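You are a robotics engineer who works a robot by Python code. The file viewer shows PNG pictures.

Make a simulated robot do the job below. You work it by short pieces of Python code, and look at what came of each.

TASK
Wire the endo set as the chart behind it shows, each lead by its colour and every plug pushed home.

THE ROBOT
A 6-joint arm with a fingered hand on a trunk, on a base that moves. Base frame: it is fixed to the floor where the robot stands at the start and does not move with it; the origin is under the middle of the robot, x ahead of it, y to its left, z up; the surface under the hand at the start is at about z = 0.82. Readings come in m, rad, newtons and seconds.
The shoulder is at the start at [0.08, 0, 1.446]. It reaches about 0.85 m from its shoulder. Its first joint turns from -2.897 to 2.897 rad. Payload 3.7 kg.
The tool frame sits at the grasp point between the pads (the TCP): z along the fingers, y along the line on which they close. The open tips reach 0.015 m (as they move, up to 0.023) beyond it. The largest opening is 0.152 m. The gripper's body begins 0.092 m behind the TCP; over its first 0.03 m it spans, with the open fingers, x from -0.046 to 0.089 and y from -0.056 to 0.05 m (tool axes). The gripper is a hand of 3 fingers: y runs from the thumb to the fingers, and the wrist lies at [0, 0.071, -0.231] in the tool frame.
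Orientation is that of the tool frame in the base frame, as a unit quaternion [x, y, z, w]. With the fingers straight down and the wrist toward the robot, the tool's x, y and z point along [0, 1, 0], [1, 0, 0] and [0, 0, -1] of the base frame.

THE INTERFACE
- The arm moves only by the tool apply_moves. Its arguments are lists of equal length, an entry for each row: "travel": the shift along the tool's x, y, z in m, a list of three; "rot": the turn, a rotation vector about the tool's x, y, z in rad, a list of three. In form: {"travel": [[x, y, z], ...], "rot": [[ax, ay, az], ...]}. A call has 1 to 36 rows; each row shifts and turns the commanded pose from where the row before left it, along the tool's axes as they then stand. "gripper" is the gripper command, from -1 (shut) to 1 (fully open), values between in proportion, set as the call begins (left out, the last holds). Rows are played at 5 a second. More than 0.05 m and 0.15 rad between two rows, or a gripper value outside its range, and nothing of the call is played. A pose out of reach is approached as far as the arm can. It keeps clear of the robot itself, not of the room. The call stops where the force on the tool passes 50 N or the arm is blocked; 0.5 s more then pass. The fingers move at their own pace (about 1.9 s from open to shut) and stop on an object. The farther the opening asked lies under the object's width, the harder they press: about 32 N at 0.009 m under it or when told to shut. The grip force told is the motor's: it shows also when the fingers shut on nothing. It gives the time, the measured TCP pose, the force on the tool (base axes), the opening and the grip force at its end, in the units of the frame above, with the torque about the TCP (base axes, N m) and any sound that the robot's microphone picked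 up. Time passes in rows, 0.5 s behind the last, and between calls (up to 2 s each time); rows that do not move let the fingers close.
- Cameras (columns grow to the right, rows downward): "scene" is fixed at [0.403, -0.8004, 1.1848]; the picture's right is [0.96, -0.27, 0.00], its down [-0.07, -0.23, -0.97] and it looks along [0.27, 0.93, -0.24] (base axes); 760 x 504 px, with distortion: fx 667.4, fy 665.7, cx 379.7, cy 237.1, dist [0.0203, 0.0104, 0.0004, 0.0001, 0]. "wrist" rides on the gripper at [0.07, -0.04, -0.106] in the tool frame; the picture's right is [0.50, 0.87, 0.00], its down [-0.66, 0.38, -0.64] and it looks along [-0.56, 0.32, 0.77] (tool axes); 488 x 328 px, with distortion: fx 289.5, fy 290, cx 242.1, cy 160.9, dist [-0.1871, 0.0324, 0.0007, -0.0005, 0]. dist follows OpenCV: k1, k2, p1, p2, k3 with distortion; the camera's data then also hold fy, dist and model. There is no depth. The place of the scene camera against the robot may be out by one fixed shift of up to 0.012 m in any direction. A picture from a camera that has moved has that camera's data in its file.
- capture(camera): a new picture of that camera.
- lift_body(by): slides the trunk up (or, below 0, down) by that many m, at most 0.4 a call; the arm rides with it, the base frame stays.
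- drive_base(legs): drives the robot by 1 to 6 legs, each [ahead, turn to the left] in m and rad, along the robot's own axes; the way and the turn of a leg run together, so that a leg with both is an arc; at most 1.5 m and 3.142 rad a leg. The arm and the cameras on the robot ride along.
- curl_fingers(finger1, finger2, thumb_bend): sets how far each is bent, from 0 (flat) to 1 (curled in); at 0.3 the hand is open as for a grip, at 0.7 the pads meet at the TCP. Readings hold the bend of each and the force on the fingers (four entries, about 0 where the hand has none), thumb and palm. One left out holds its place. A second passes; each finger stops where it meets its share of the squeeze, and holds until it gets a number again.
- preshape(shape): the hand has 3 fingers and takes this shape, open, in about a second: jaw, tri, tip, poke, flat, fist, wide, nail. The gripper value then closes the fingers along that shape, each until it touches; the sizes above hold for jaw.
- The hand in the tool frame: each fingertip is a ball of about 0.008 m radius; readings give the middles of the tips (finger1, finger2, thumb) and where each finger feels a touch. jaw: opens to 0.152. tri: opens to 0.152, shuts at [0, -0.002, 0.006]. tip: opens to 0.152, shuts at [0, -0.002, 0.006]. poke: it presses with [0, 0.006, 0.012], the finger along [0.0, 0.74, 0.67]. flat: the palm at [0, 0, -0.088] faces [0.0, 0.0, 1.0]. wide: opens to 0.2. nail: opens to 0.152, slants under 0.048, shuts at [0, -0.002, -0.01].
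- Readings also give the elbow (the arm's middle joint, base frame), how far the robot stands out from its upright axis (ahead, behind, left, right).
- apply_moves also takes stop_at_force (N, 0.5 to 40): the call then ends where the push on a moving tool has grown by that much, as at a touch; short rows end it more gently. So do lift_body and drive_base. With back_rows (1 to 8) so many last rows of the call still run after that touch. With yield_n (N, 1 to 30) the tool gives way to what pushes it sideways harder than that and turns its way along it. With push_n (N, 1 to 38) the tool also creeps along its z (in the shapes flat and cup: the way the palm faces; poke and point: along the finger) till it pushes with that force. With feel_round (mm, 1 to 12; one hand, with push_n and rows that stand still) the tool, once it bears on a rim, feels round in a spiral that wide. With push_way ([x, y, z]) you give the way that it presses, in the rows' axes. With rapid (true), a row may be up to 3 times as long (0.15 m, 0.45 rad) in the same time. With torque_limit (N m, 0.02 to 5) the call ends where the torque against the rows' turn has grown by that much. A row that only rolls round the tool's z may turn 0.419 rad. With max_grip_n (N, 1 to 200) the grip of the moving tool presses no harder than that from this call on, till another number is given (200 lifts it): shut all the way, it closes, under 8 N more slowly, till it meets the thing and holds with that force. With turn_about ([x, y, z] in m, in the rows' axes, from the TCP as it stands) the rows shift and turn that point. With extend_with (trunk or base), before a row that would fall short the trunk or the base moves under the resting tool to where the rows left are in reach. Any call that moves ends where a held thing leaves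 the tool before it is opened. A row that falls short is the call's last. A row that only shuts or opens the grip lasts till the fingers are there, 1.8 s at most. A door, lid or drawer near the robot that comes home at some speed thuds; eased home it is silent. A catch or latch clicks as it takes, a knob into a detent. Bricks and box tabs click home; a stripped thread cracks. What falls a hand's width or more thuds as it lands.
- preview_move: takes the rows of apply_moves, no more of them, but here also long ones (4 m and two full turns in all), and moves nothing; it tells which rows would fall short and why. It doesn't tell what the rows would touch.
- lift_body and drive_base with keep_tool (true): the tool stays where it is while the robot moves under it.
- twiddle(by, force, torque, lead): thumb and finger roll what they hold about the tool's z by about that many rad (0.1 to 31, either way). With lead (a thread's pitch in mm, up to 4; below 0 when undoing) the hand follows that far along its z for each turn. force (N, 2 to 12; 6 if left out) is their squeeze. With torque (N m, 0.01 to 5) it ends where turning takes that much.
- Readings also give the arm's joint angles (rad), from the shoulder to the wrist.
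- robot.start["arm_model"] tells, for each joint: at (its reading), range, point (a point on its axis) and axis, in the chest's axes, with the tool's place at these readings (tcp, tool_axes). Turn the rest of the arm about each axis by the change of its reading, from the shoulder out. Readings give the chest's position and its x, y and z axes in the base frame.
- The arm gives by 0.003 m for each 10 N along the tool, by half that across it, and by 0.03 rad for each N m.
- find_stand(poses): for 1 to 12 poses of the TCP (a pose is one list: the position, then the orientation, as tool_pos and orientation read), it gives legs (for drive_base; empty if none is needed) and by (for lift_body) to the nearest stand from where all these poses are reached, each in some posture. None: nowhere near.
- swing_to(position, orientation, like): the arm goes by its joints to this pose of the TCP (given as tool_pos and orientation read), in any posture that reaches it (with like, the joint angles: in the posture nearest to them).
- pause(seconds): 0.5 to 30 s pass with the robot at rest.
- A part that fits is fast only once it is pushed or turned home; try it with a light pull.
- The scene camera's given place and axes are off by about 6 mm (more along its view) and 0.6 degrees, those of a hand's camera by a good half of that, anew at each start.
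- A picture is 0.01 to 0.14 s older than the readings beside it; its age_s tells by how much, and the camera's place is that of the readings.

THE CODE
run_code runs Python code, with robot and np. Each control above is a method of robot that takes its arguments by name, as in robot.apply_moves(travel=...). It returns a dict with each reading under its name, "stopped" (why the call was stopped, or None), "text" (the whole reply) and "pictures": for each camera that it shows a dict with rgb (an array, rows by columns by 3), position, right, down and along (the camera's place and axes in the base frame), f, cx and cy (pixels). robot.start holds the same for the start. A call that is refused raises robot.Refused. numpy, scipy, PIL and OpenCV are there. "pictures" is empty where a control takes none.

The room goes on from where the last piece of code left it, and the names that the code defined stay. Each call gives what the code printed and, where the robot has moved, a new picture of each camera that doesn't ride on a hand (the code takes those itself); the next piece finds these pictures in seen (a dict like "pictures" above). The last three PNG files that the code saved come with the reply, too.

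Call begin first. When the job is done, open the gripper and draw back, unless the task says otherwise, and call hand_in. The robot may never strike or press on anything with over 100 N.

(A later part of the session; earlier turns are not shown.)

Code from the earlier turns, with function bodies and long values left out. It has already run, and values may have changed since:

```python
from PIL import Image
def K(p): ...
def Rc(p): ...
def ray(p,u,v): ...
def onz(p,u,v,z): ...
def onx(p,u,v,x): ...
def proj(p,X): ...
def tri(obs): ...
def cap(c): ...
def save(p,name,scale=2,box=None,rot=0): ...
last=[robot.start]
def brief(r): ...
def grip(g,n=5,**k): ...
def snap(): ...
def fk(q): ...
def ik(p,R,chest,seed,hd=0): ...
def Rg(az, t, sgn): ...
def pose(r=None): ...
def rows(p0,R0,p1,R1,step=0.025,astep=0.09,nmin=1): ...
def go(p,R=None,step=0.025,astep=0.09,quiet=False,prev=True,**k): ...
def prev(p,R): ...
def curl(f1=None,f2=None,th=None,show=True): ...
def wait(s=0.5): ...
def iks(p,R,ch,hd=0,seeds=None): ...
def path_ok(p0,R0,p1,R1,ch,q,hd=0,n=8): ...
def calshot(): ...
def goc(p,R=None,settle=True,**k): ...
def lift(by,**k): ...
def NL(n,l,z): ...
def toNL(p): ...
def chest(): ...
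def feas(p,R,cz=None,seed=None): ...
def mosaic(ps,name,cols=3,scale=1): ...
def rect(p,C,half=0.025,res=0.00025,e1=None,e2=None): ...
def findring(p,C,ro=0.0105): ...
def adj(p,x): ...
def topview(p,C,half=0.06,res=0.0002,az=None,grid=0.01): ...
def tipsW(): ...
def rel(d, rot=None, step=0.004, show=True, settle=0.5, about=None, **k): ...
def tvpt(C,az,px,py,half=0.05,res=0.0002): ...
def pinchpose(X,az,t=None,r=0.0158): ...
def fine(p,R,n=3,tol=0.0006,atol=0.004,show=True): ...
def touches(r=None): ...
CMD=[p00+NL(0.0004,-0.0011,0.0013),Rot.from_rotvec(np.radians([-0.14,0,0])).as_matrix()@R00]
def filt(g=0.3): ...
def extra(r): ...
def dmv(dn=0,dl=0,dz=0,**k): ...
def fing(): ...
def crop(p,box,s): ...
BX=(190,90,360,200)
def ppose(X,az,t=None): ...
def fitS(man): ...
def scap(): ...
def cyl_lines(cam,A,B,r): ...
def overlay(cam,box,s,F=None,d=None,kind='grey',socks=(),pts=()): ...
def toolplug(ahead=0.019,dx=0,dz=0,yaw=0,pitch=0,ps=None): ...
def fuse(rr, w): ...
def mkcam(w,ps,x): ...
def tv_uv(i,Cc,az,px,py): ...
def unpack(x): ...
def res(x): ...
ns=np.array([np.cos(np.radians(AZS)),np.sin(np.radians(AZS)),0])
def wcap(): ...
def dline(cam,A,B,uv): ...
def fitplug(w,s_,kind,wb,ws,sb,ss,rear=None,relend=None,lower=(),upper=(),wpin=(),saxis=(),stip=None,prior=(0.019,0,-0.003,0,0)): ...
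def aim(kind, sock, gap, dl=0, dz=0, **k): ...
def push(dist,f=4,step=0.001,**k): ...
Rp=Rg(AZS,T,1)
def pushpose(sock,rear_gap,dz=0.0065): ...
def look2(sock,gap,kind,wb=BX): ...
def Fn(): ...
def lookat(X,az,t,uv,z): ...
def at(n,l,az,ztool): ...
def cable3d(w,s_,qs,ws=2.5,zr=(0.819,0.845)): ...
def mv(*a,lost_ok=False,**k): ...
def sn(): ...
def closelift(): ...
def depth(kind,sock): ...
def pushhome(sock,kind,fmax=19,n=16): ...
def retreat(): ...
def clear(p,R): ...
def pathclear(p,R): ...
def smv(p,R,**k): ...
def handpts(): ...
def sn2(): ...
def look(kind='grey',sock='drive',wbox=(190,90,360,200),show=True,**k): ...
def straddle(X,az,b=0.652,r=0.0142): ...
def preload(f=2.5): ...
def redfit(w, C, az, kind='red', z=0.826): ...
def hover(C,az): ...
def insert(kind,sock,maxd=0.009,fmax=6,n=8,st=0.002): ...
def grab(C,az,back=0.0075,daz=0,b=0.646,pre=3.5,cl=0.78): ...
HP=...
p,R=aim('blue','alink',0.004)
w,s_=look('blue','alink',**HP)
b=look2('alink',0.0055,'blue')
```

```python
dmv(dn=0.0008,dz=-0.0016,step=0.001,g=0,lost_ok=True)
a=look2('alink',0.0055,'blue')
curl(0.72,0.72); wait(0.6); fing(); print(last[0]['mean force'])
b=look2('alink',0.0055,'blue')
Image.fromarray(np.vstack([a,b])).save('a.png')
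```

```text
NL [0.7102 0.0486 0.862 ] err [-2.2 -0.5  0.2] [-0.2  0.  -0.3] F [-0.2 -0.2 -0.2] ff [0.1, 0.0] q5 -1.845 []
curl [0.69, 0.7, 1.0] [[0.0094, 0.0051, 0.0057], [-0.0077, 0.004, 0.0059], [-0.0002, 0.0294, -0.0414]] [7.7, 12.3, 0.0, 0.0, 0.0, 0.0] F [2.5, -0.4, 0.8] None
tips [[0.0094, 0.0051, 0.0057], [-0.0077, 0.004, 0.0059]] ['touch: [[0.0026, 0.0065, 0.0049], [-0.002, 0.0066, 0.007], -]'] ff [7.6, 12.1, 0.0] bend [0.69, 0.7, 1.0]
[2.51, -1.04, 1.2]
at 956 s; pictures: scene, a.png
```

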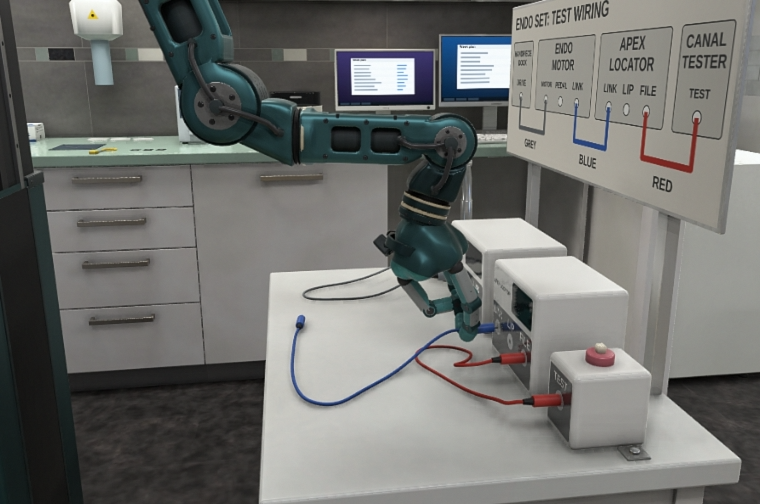

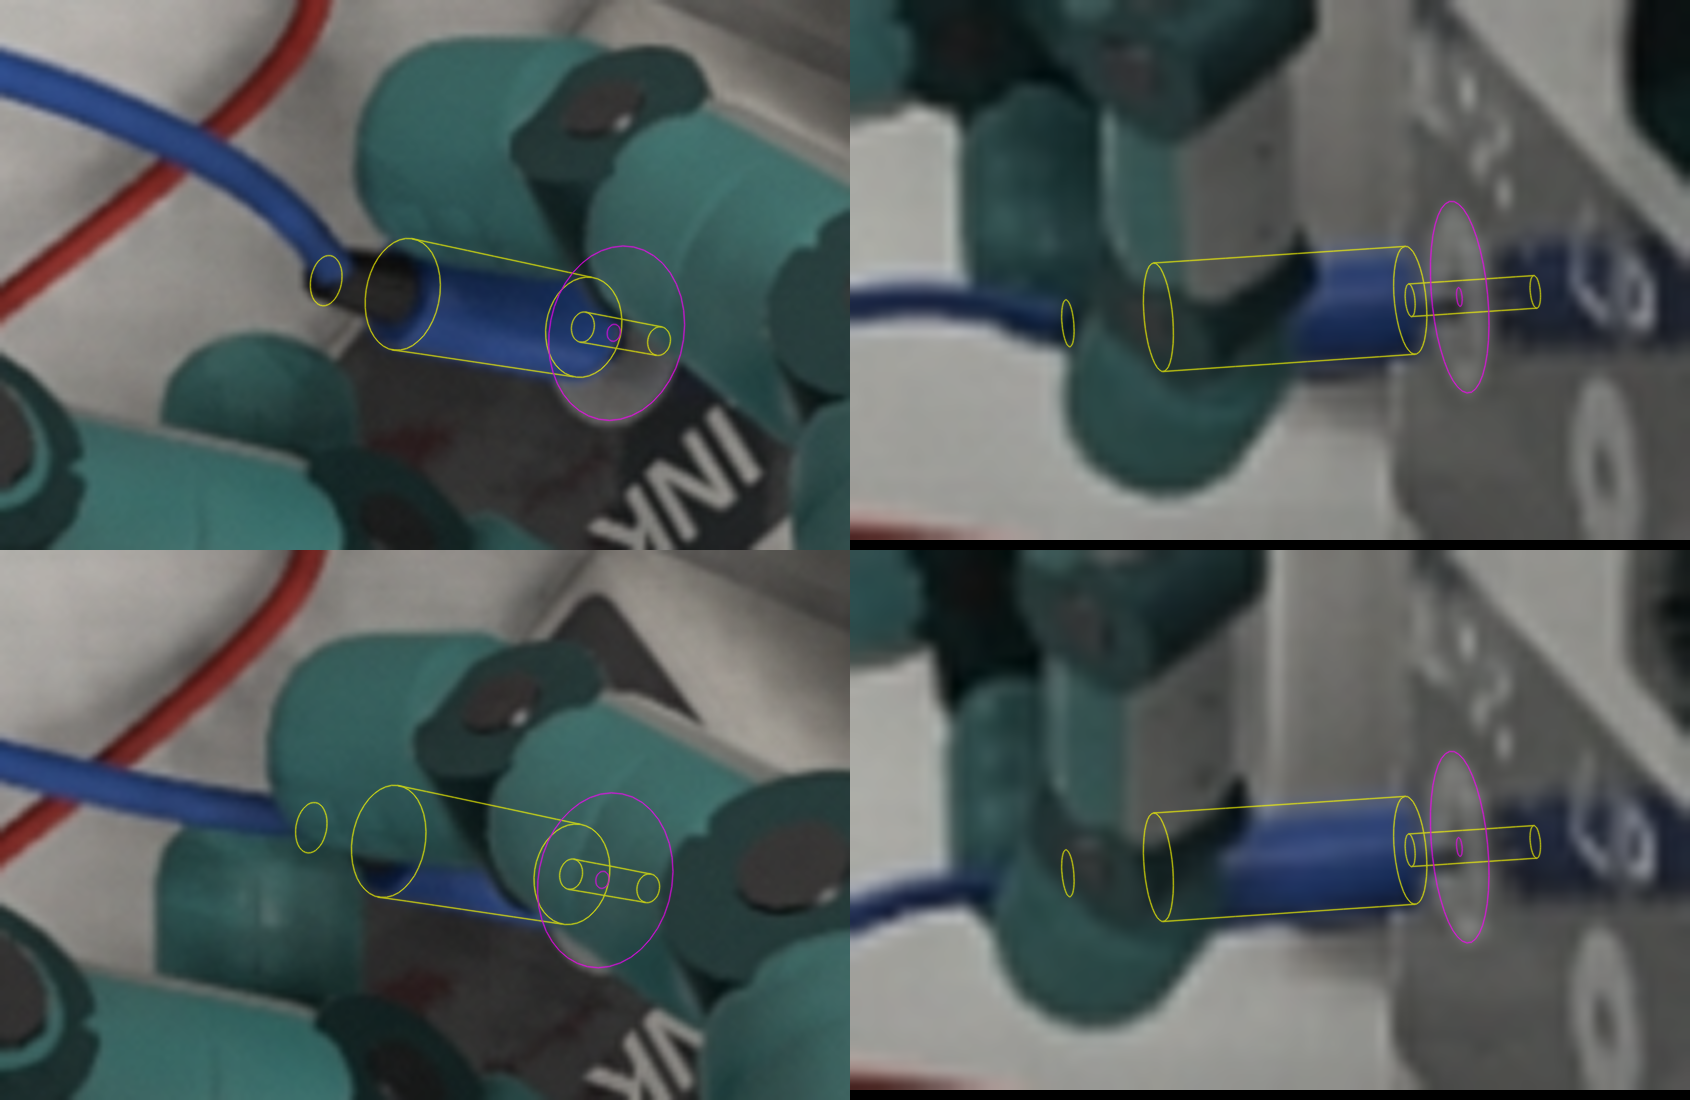

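```python
pushhome('alink','blue',fmax=17)
Image.fromarray(look2('alink',0.0,'blue')).save('a.png')
```

```text
NL [0.7108 0.0498 0.8643] err [-3.7  0.7  2.5] [-0.1  0.1 -0.3] F [-1.7  0.1  0.1] ff [9.2, 13.8] q5 -1.848 ['touch: [[0.0024, 0.0055, 0.006], [-0.0019, 0.0052, 0.0072], -]']
NL [0.7121 0.0496 0.8633] err [-4.3  0.5  1.5] [-0.1  0.3 -0.3] F [-5.6 -0.4  0.4] ff [8.2, 12.7] q5 -1.843 ['touch: [[0.0025, 0.0056, 0.006], [-0.0032, 0.0045, 0.0066], -]']
NL [0.7127 0.0494 0.8624] err [-5.7  0.3  0.6] [-0.2  0.4 -0.3] F [-7.3 -0.2  0.1] ff [11.1, 15.6] q5 -1.843 ['touch: [[0.0036, 0.0041, 0.0064], [-0.0028, 0.0049, 0.0058], -]']
NL [0.7132 0.049  0.8622] err [-7.2 -0.2  0.4] [-0.   0.3 -0.2] F [-9.1 -0.5  0. ] ff [11.9, 16.4] q5 -1.841 ['touch: [[0.0024, 0.0043, 0.0054], [-0.0029, 0.0057, 0.0058], -]']
NL [0.7122 0.0495 0.8636] err [-10.2   0.4   1.8] [-0.1  0.4 -0.3] F [-10.5  -0.1   0.1] ff [12.4, 16.6] q5 -1.847 ['touch: [[0.003, 0.0056, 0.0058], [-0.0021, 0.0056, 0.006], -]']
NL [0.7145 0.0481 0.8624] err [-9.9 -1.1  0.6] [-0.1  0.5 -0.4] F [-11.7  -1.    1.3] ff [12.9, 18.1] q5 -1.843 ['touch: [[0.0026, 0.0049, 0.0071], [-0.0029, 0.0054, 0.0086], -]']
NL [0.7154 0.0498 0.8625] err [-11.    0.6   0.7] [ 0.   0.8 -0.3] F [-14.1   0.7   1.2] ff [13.0, 16.7] q5 -1.841 ['touch: [[0.0025, 0.0047, 0.0065], [-0.0026, 0.0048, 0.007], -]']
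NL [0.7183 0.0475 0.8626] err [-10.1  -1.7   0.8] [-0.1  0.6 -0.3] F [-11.7   0.1   1.1] ff [12.7, 16.7] q5 -1.838 ['touch: [[0.0019, 0.0044, 0.0059], [-0.0033, 0.0051, 0.0061], -]', 'heard: snap']
NL [0.7197 0.0491 0.8634] err [-10.7  -0.1   1.6] [-0.   0.6 -0.5] F [-14.6  -0.6   1.2] ff [13.1, 18.1] q5 -1.84 ['touch: [[0.0017, 0.0052, 0.0064], [-0.0035, 0.0045, 0.006], -]']
NL [0.72   0.0494 0.8631] err [-12.4   0.1   1.3] [-0.   0.8 -0.5] F [-16.3  -0.7   1.8] ff [13.7, 19.2] q5 -1.838 ['touch: [[0.003, 0.0051, 0.0065], [-0.004, 0.005, 0.0056], -]']
snap True n past lim -0.0070948047496759425
at 971 s; pictures: scene, a.png
```

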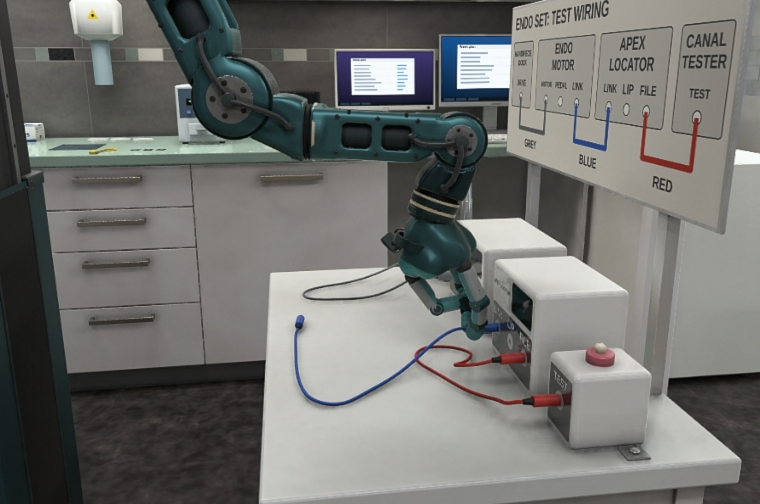

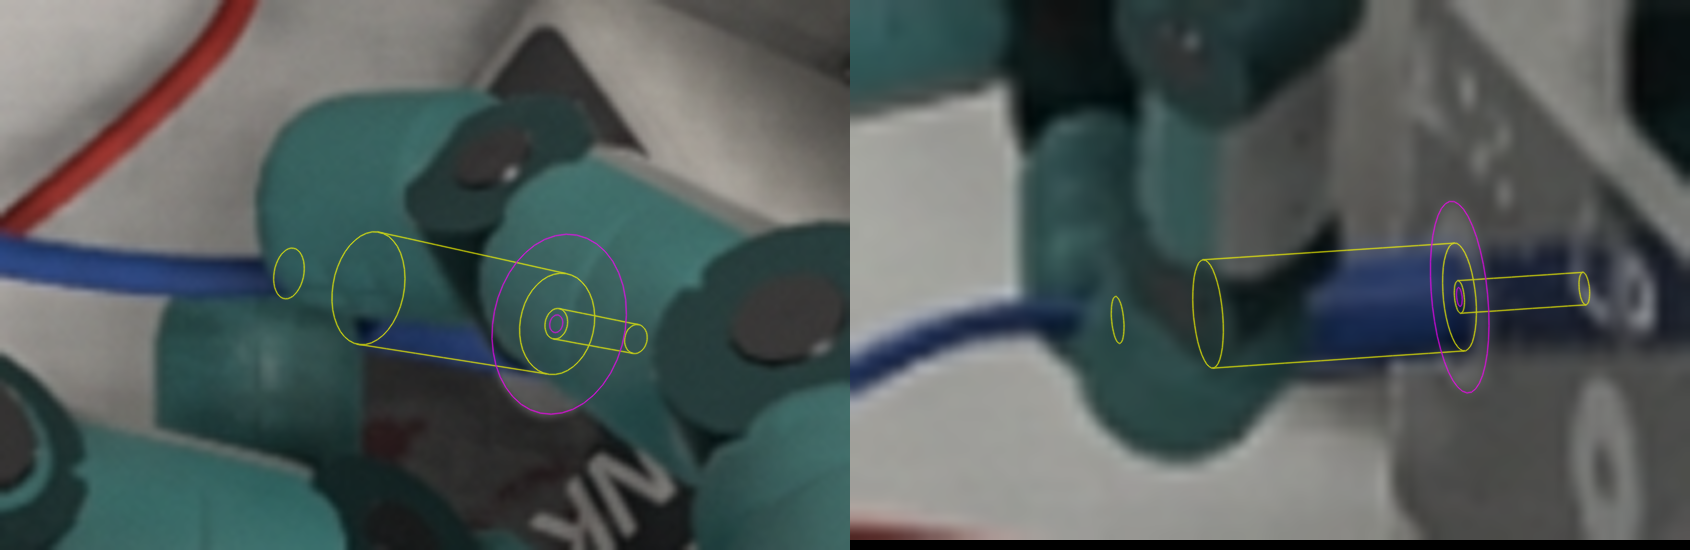

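```python
retreat()
Image.fromarray(look2('alink',0.0,'blue')).save('a.png')
for (n_,l_,z_,a_) in ((0.705,0.065,0.888,5),(0.66,0.10,0.888,35),(0.59,0.15,0.89,60),(0.525,0.18,0.89,75)):
    p,R=pinchpose(NL(n_,l_,z_),a_); print(feas(p,R)); smv(p,R,step=0.012,astep=0.08,lost_ok=True)
w=wcap(); save(w,'w',2)
C,az,d=redfit(w,NL(0.512,0.194,0.826),72,'blue')
```

```text
NL [0.7191 0.0483 0.865 ] err [-2.9 -0.8  3.2] [-0.2  0.  -0.4] F [-2.7 -0.1  0.3] ff [9.8, 13.7] q5 -1.84 ['touch: [[0.003, 0.0052, 0.0072], [-0.0029, 0.0052, 0.0064], -]']
NL [0.7186 0.0486 0.8862] err [-1.4 -0.6  0.4] [-0.2  0.  -0.4] F [-0.3 -0.  -0. ] ff [0.0, 0.0] q5 -1.934 []
[ 0.09  0.17  1.49 -0.11 -1.96 -0.35]
clear 0.017 NL [0.6941 0.0627 0.891 ] err [-1.5 -0.3  0.4] [-0.   0.  -0.1] F [-0.2 -0.1  0.2] ff [0.0, 0.1] q5 -1.967 []
[ 0.04  0.06  1.64 -0.24 -1.91 -0.85]
clear 0.031 NL [0.6512 0.094  0.8925] err [-1.8  0.5  1.9] [ 0.2 -0.1  0. ] F [-0.3 -0.1  0.5] ff [0.0, 0.0] q5 -1.92 []
[-0.11 -0.11  1.84 -0.29 -1.86 -1.14]
clear 0.055 NL [0.5825 0.1395 0.8933] err [-3.9 -1.7  0.7] [-0.2 -0.2 -0.1] F [-0.  -0.1  0.1] ff [0.0, 0.0] q5 -1.864 []
[-0.28 -0.26  1.97 -0.3  -1.82 -1.23]
clear 0.113 NL [0.5221 0.1697 0.8916] err [-1.6 -0.8 -1. ] [0.1 0.1 0.1] F [-0.4 -0.3  0.4] ff [0.0, 0.0] q5 -1.812 []
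plug [0.5082 0.1915 0.826 ] az 75.1
at 985 s; pictures: scene, a.png, w.png, fit.png
```

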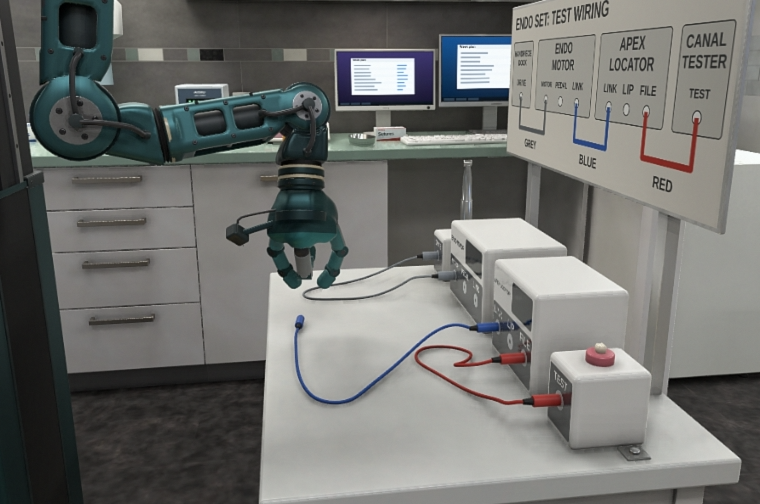

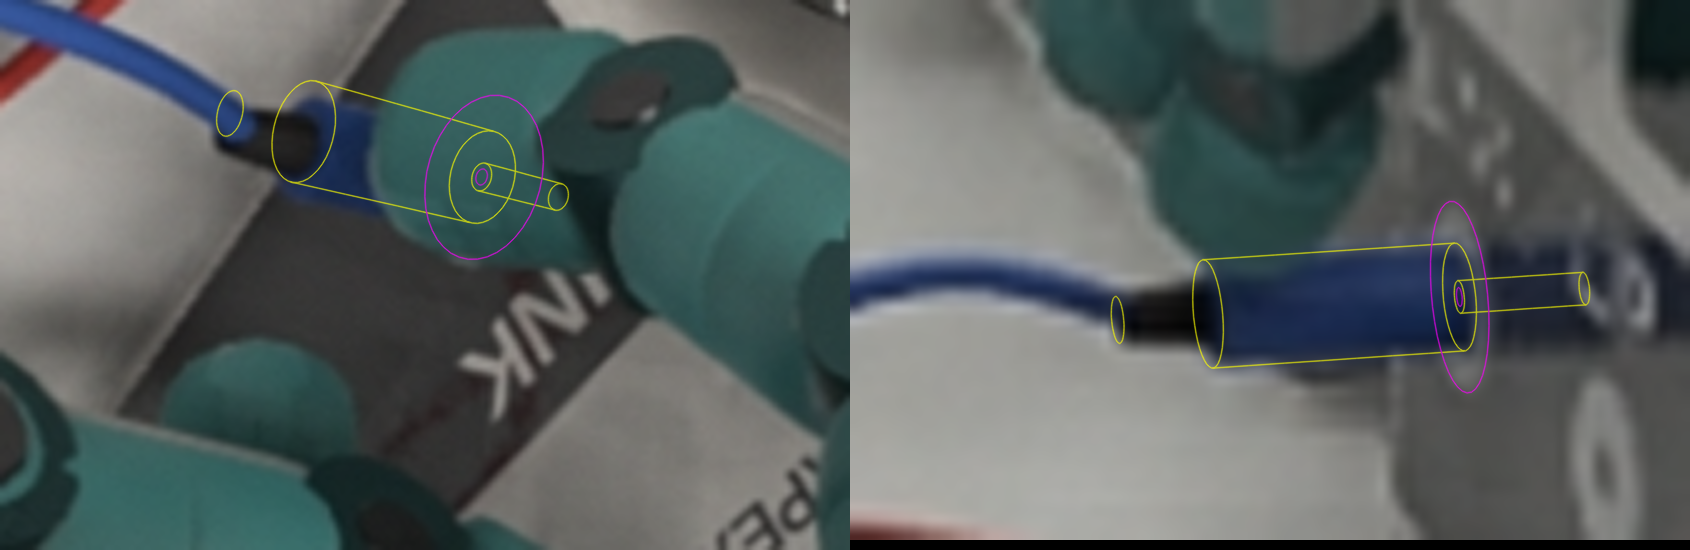

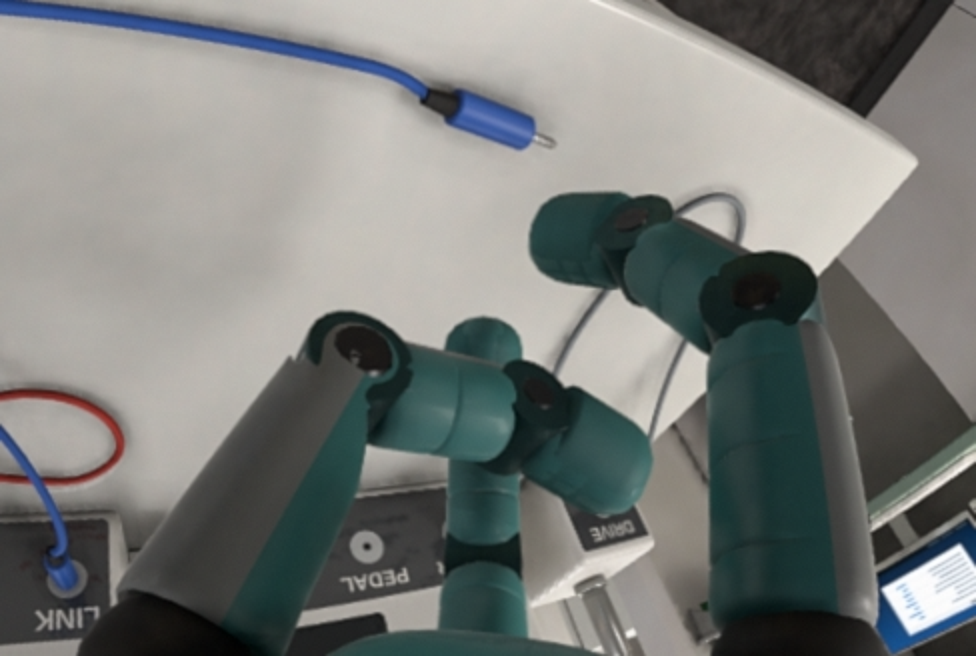

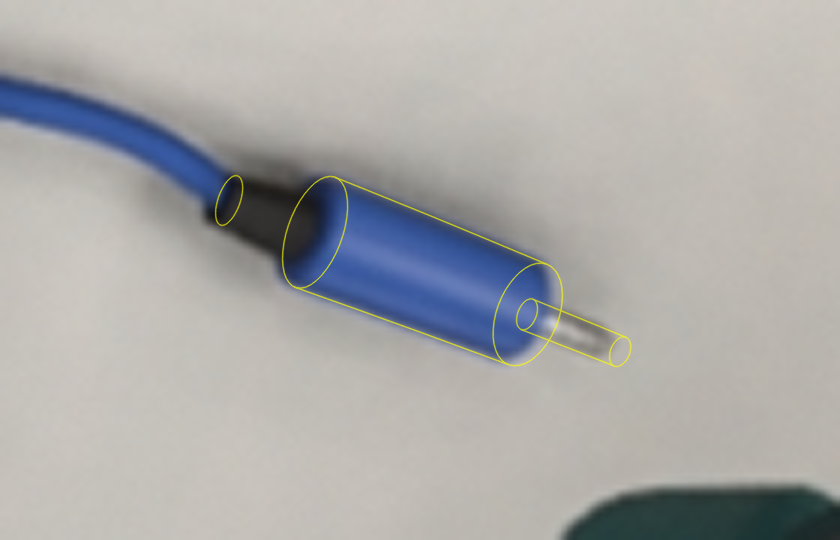

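```python
C1=C.copy(); az1=az
w=hover(C,az); C,az,d=redfit(w,C,az,'blue')
C=(C+C1)/2; az=(az+az1)/2
grab(C,az,back=0.0075,pre=4.8)
```

```text
clear 0.175 NL [0.5201 0.1779 0.8645] err [-0.2  1.6  0.9] [0.1 0.1 0. ] F [ 0.1  0.2 -0. ] ff [0.0, 0.0] q5 -1.728 []
plug [0.508  0.1919 0.826 ] az 74.9
clear 0.1956071876475753
NL [0.5075 0.1763 0.8549] err [ 1.6  0.8 -0. ] [0.1 0.1 0.2] F [-0.3  0.2 -0.2] ff [0.1, 0.0] q5 -1.688 []
NL [0.5054 0.1763 0.8517] err [-0.6  0.8  0.8] [-0.   0.1  0. ] F [ 0.1 -0.1  0. ] ff [0.0, 0.0] q5 -1.674 []
NL [0.5071 0.1737 0.8459] err [ 1.1 -1.8 -1. ] [-0.   0.1  0. ] F [-0.3 -0.1 -0.3] ff [0.0, 0.0] q5 -1.656 []
NL [0.5071 0.1725 0.8323] err [ 1.2 -3.   5.4] [-0.   0.1  0. ] F [-0.1 -0.1 -0.1] ff [0.0, 0.1] q5 -1.606 ["stopped in row 16: the force on the tool changed by as much as was asked; the commanded pose now lies on the row's line, as far along as the tool got"]
[0.4918 0.1862 0.8309] [0.5249 0.1815 0.8307]
NL [0.5066 0.1738 0.8326] err [ 0.5 -1.5  1. ] [-0.   0.1  0. ] F [-0.1  0.   0.2] ff [0.0, 0.1] q5 -1.606 []
NL [0.5068 0.1755 0.8337] err [0.8 0.1 2.8] [ 0.1 -0.1  0. ] F [ 1.  -0.   4.5] ff [1.7, 3.2] q5 -1.604 ['touch: [[0.018, 0.005, 0.0148], [-0.0187, 0.0053, 0.0153], -]']
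NL [0.5059 0.1747 0.831 ] err [-0.1 -0.6  0.8] [0.1 0.1 0. ] F [0.3 1.1 4.1] ff [5.9, 0.1] q5 -1.602 ['touch: [[0.019, 0.0051, 0.0168], [-0.0184, 0.0049, 0.0166], -]']
NL [0.5078 0.1747 0.8327] err [ 1.7 -0.7  3.2] [ 0.  -0.5  0. ] F [ 0.6 -0.9  6. ] ff [0.0, 7.9] q5 -1.597 ['touch: [[0.0184, 0.0052, 0.0156], [-0.0181, 0.0048, 0.0155], -]']
tips [[0.0188, 0.0112, 0.0057], [-0.0171, 0.0093, 0.006]] ['touch: [-, [-0.018, 0.005, 0.016], -]'] ff [0.0, 7.9, 0.0] bend [0.63, 0.64, 1.0]
curl [0.72, 0.65, 1.0] [[0.0059, 0.003, 0.0008], [-0.0148, 0.0096, 0.0061], [-0.0002, 0.0293, -0.0419]] [11.8, 16.9, 0.1, 0.0, 0.0, 0.0] F [2.4, 0.4, 7.2] None
tips [[0.0059, 0.003, 0.0008], [-0.0148, 0.0096, 0.0061]] ['touch: [[0.0009, 0.0062, 0.0102], [-0.0119, 0.0065, 0.0103], -]'] ff [11.6, 16.6, 0.1] bend [0.72, 0.65, 1.0]
at 1003 s; pictures: scene, fit.png, a.png
```

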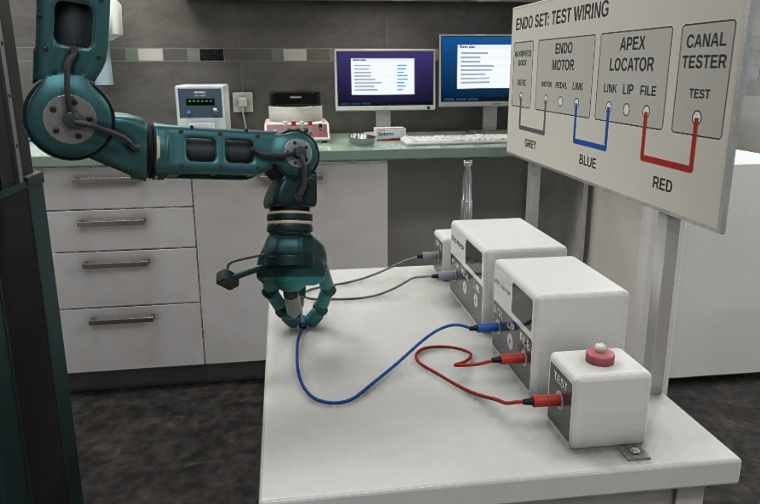

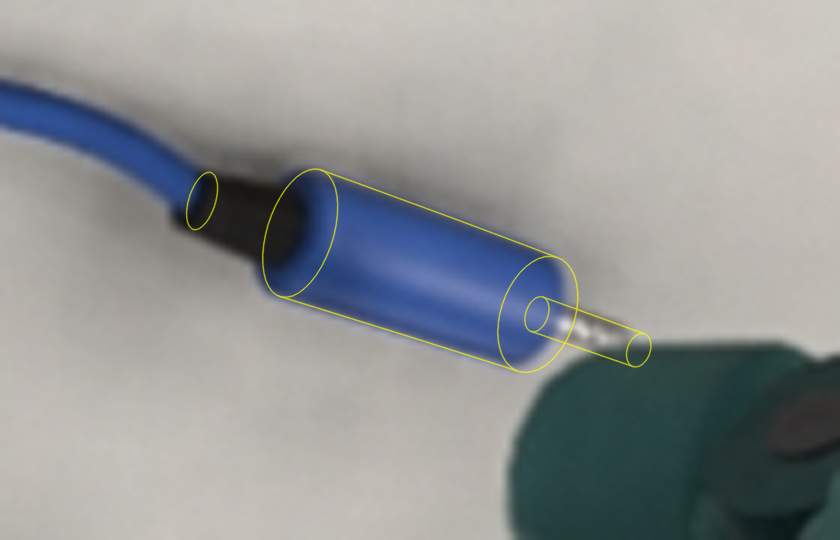

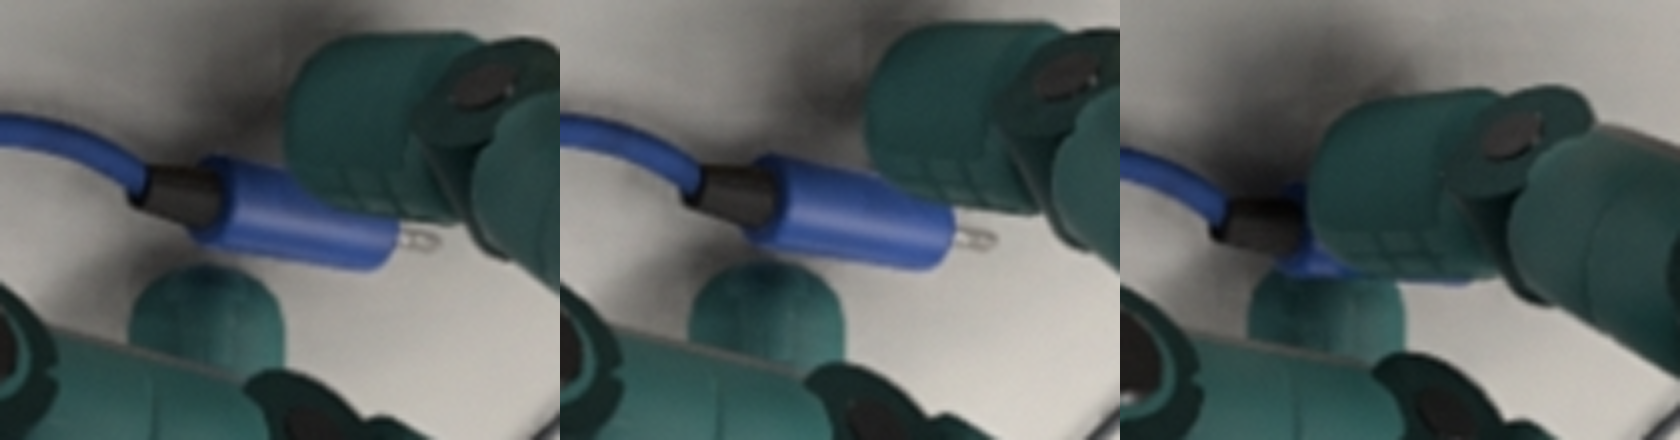

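```python
ims=[]
dmv(dz=0.005,step=0.001,g=0); fing(); ims.append(wcap())
dmv(dz=0.008,step=0.002,g=0); fing(); wait(0.5); fing(); ims.append(wcap())
Image.fromarray(np.hstack([crop(x,(190,90,330,200),5) for x in ims])).save('a.png')
```

```text
NL [0.5062 0.1737 0.8351] err [ 0.1 -1.7  0.6] [-0.   0.1  0.2] F [ 0.3 -0.1  0. ] ff [12.2, 11.6] q5 -1.614 ['touch: [[0.0005, 0.0055, 0.01], [-0.0095, 0.0069, 0.0077], -]']
tips [[0.0059, 0.003, 0.0008], [-0.0148, 0.0096, 0.0061]] ['touch: [[0.0018, 0.006, 0.0102], [-0.0098, 0.0067, 0.0082], -]'] ff [12.2, 11.6, 0.0] bend [0.72, 0.65, 1.0]
NL [0.5054 0.1751 0.8433] err [-0.7 -0.3  0.8] [-0.   0.1  0.2] F [ 0.2 -0.  -0.3] ff [12.1, 11.7] q5 -1.642 ['touch: [[0.0008, 0.0061, 0.0104], [-0.0099, 0.0074, 0.0081], -]']
tips [[0.0059, 0.003, 0.0008], [-0.0148, 0.0096, 0.0061]] ['touch: [[0.0009, 0.0058, 0.0095], [-0.0095, 0.0064, 0.007], -]'] ff [12.1, 11.7, 0.1] bend [0.72, 0.65, 1.0]
tips [[0.0059, 0.003, 0.0008], [-0.0148, 0.0096, 0.0061]] ['touch: [[0.0012, 0.006, 0.0098], [-0.0097, 0.0073, 0.0089], -]'] ff [12.2, 11.7, 0.1] bend [0.72, 0.65, 1.0]
at 1007 s; pictures: scene, a.png
```

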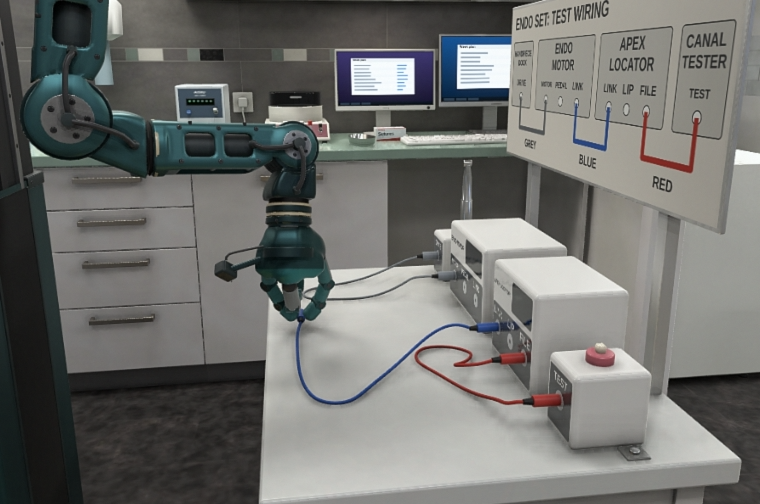

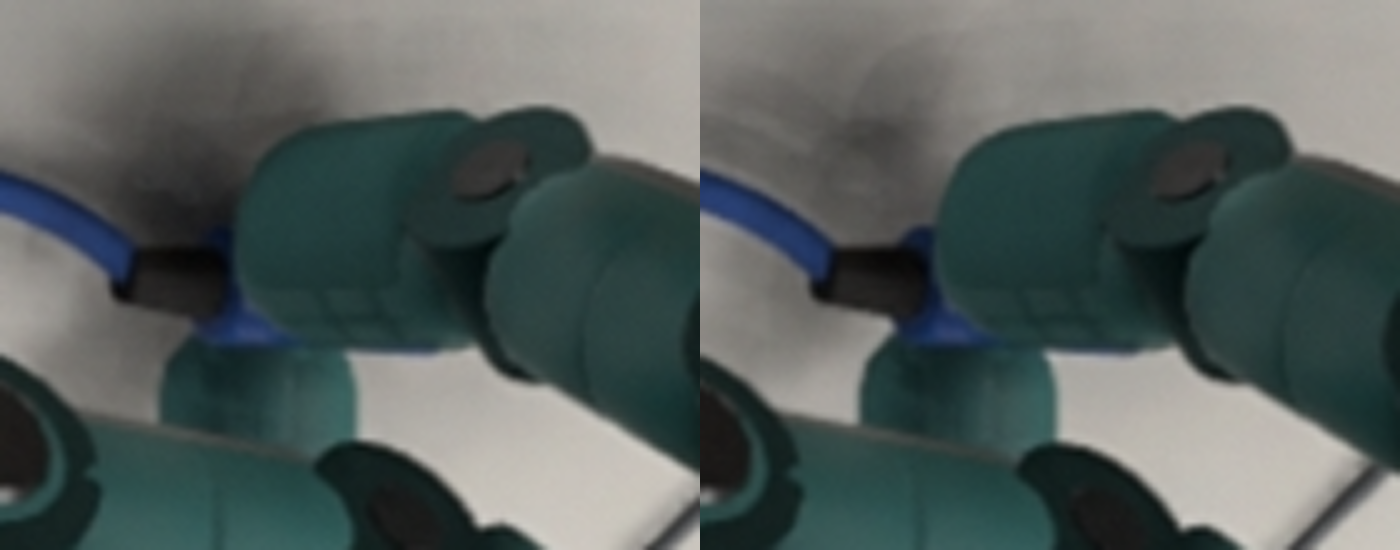

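```python
dmv(dz=0.016,step=0.003)
for a_,n_,l_ in ((60,0.57,0.18),(38,0.625,0.17),(12,0.66,0.158)):
    p,R=pinchpose(NL(n_,l_,0.858),a_); smv(p,R,step=0.005,astep=0.05)
HP=dict(ahead=0.018,dx=-0.0043,dz=0.0012,yaw=5,pitch=2)
p,R=aim('blue','mlink',0.055); print(feas(p,R)); smv(p,R,step=0.004,astep=0.04); fing()
w,s_=look('blue','mlink',**HP)
```

```text
NL [0.5035 0.1736 0.8589] err [-2.6 -1.8  0.4] [-0.   0.2  0.2] F [-0.1  0.1 -0.3] ff [12.1, 11.7] q5 -1.698 ['touch: [[0.0011, 0.0055, 0.0104], [-0.0103, 0.007, 0.0078], -]']
clear 0.137 NL [0.5675 0.1712 0.8614] err [1.2 0.  0.8] [ 0.1 -0.3 -0. ] F [-0.4  0.3 -0.4] ff [12.1, 11.7] q5 -1.778 ['touch: [[0.0012, 0.0059, 0.0102], [-0.0099, 0.0066, 0.0083], -]']
clear 0.090 NL [0.6179 0.1627 0.8611] err [-0.4 -0.5  0.5] [ 0.  -0.3  0.1] F [-0.1 -0.2 -0.2] ff [12.1, 11.7] q5 -1.848 ['touch: [[0.0013, 0.006, 0.0098], [-0.0108, 0.0072, 0.0077], -]']
clear 0.071 NL [0.6512 0.1532 0.863 ] err [ 0.2 -1.6  2.4] [-0.2 -0.2  0.4] F [-0.4  0.3 -0.4] ff [12.2, 11.7] q5 -1.897 ['touch: [[0.0011, 0.0054, 0.0097], [-0.0097, 0.0066, 0.008], -]']
[-0.2   0.12  1.48  0.09 -1.93  0.28]
clear 0.071 NL [0.6651 0.1558 0.8675] err [1.2 0.  0.4] [-0.  -0.1  0.2] F [-0.1  0.2 -0.2] ff [12.1, 11.7] q5 -1.936 ['touch: [[0.001, 0.0056, 0.0106], [-0.0093, 0.0067, 0.0084], -]']
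tips [[0.0059, 0.003, 0.0008], [-0.0148, 0.0096, 0.0061]] ['touch: [[0.0006, 0.0059, 0.0093], [-0.0099, 0.007, 0.0082], -]'] ff [12.1, 11.7, 0.1] bend [0.72, 0.65, 1.0]
tool [0.6645 0.1552 0.8677] cmd [0.6643 0.1558 0.8672] tip-socket mm [-54.5  -1.1   0.8] dir [1.     0.0093 0.0015] sbox (378, 274, 478, 330)
at 1021 s; pictures: scene, a.png, b.png
```

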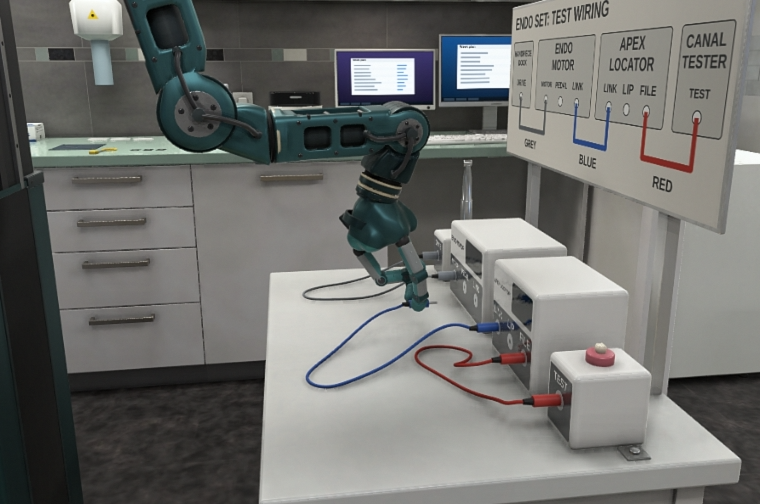

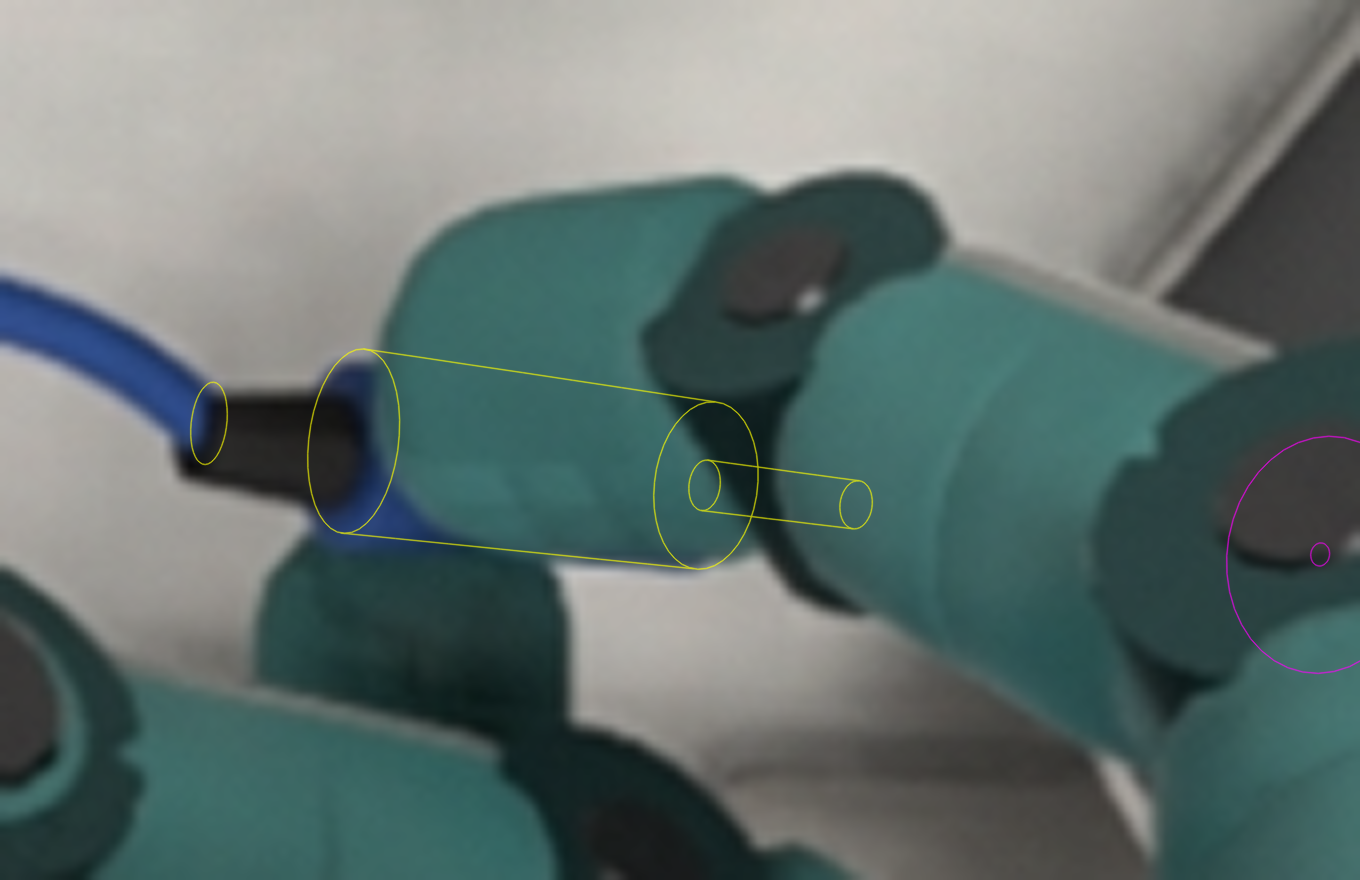

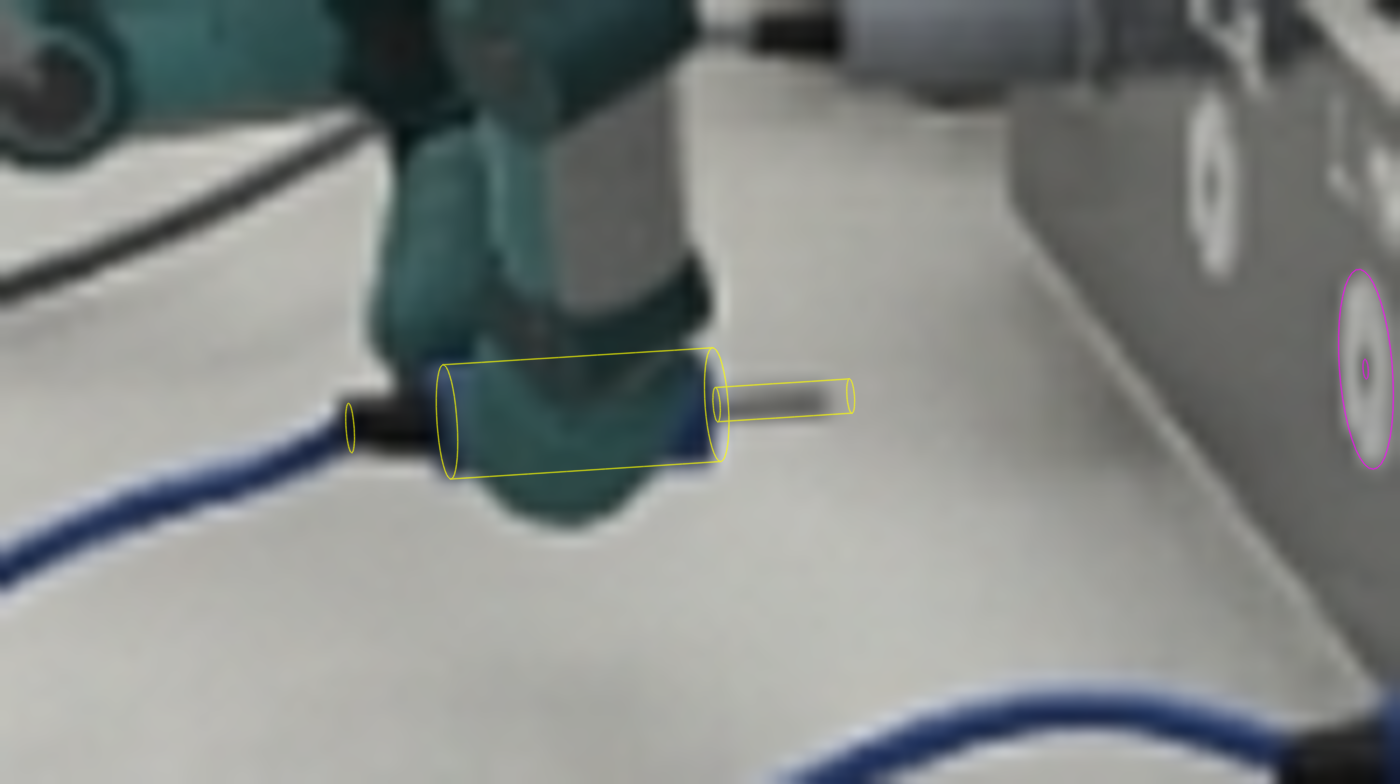

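```python
HP=fitplug(w,s_,'blue',BX,8,s_['box'][:2],14,rear=(343,456),relend=(196,438),lower=[(345,551),(580,566),(675,572)],upper=[(355,362)],saxis=[(380,425),(695,411),(760,407),(810,404)],stip=838,prior=(0.017,-0.0043,0.0015,7,0))
p,R=aim('blue','mlink',0.014); print(feas(p,R)); smv(p,R,step=0.004,astep=0.03)
p,R=aim('blue','mlink',0.004); mv(p,R,step=0.002,stop_at_force=2); fing()
w,s_=look('blue','mlink',**HP)
for dep in (0,0.005,0.01):
    p,R=aim('blue','mlink',-dep); print(dep,toNL(p),clear(p,R))
```

```text
fit [ 0.0177 -0.0051  0.0013  5.6753  0.6799  0.0001] sd [0.0003 0.0002 0.0002 0.686  0.4878 0.0001] res [-0.3 -0.3 -0.7  0.4  0.1 -0.1  0.2  0.2  0.4  0.1 -0.1  1.   0.1 -0.8 -0.1 -0.3  0.1  0.4]
[-0.18  0.23  1.33  0.09 -1.87  0.28]
clear 0.034 NL [0.7044 0.1554 0.8674] err [-0.8 -1.7  0.7] [-0.2 -0.1  0.1] F [-0.1 -0.1 -0.2] ff [12.1, 11.5] q5 -1.873 ['touch: [[0.0012, 0.0062, 0.01], [-0.0103, 0.0063, 0.0075], -]']
NL [0.7133 0.156  0.8679] err [-1.9 -1.2  1.2] [-0.2 -0.1  0.1] F [-0.  -0.2  0.2] ff [12.1, 11.7] q5 -1.859 ['touch: [[0.0012, 0.0066, 0.0101], [-0.0092, 0.0069, 0.008], -]']
tips [[0.0059, 0.003, 0.0008], [-0.0148, 0.0096, 0.0061]] ['touch: [[0.0015, 0.0054, 0.0098], [-0.0095, 0.0072, 0.0084], -]'] ff [12.1, 11.7, 0.0] bend [0.72, 0.65, 1.0]
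tool [0.7148 0.1555 0.8674] cmd [0.7147 0.1569 0.867 ] tip-socket mm [-4.4 -1.6  0.8] dir [0.9999 0.011  0.0017] sbox (412, 272, 512, 328)
0 [0.7192 0.1572 0.8667] 0.019827766371608945
0.005 [0.7242 0.1573 0.8667] 0.01482793459563565
0.01 [0.7292 0.1573 0.8667] 0.009828102819662354
at 1026 s; pictures: scene, a.png, b.png
```

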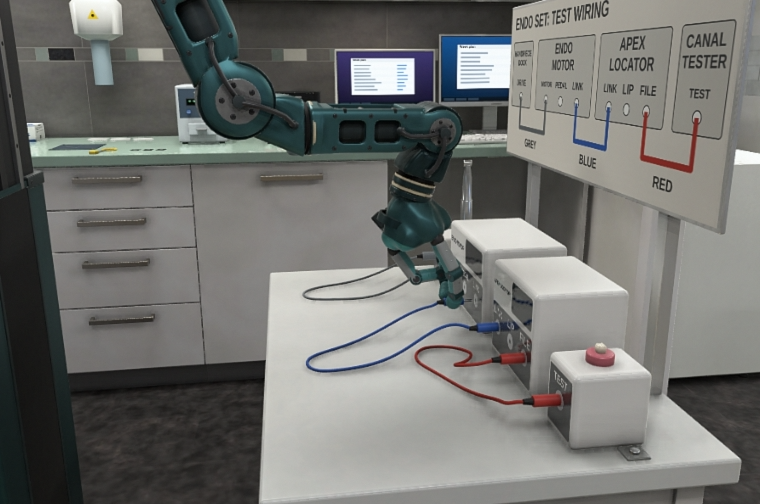

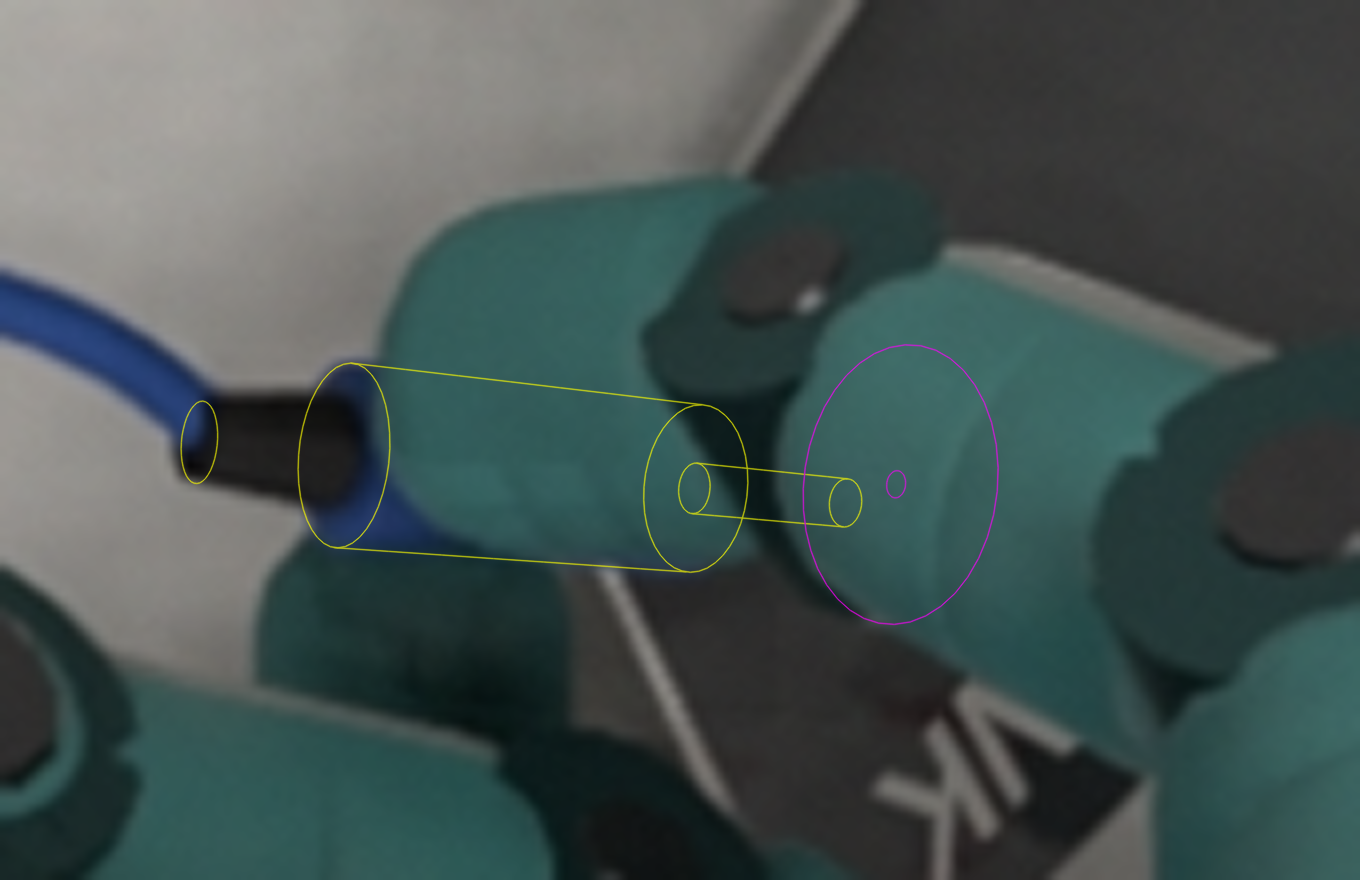

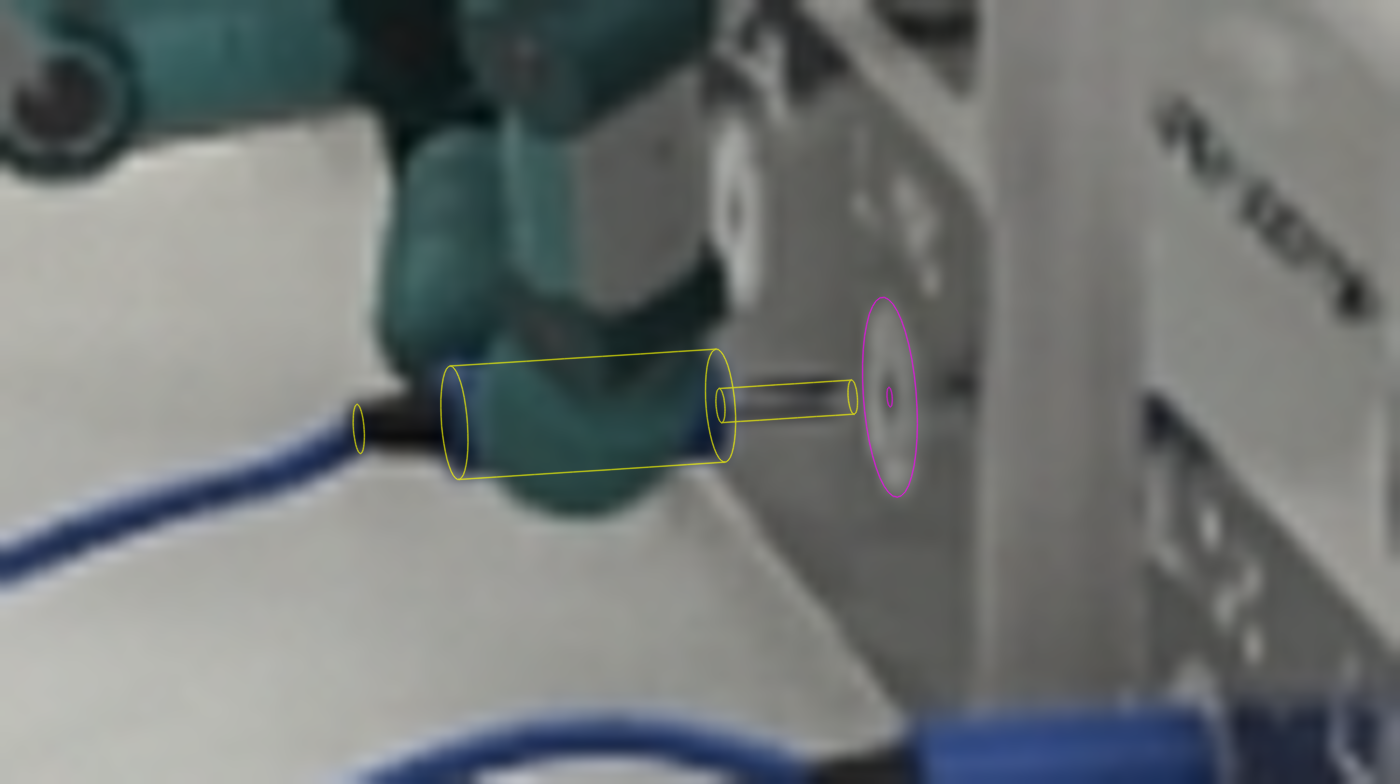

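```python
dmv(dn=0.001,dl=0.0013,dz=-0.0007,step=0.001,g=0)
w,s_=look('blue','mlink',**HP)
```

```text
NL [0.7157 0.1564 0.8667] err [-0.  -1.8  0.4] [-0.1 -0.1  0.1] F [-0.6  0.1 -0.5] ff [12.2, 11.7] q5 -1.852 ['touch: [[0.0009, 0.0056, 0.01], [-0.0095, 0.0071, 0.0077], -]']
tool [0.7161 0.156  0.8667] cmd [0.7157 0.1582 0.8663] tip-socket mm [-3.1 -1.2  0.1] dir [0.9999 0.0101 0.0021] sbox (413, 272, 513, 328)
at 1028 s; pictures: scene, a.png, b.png
```

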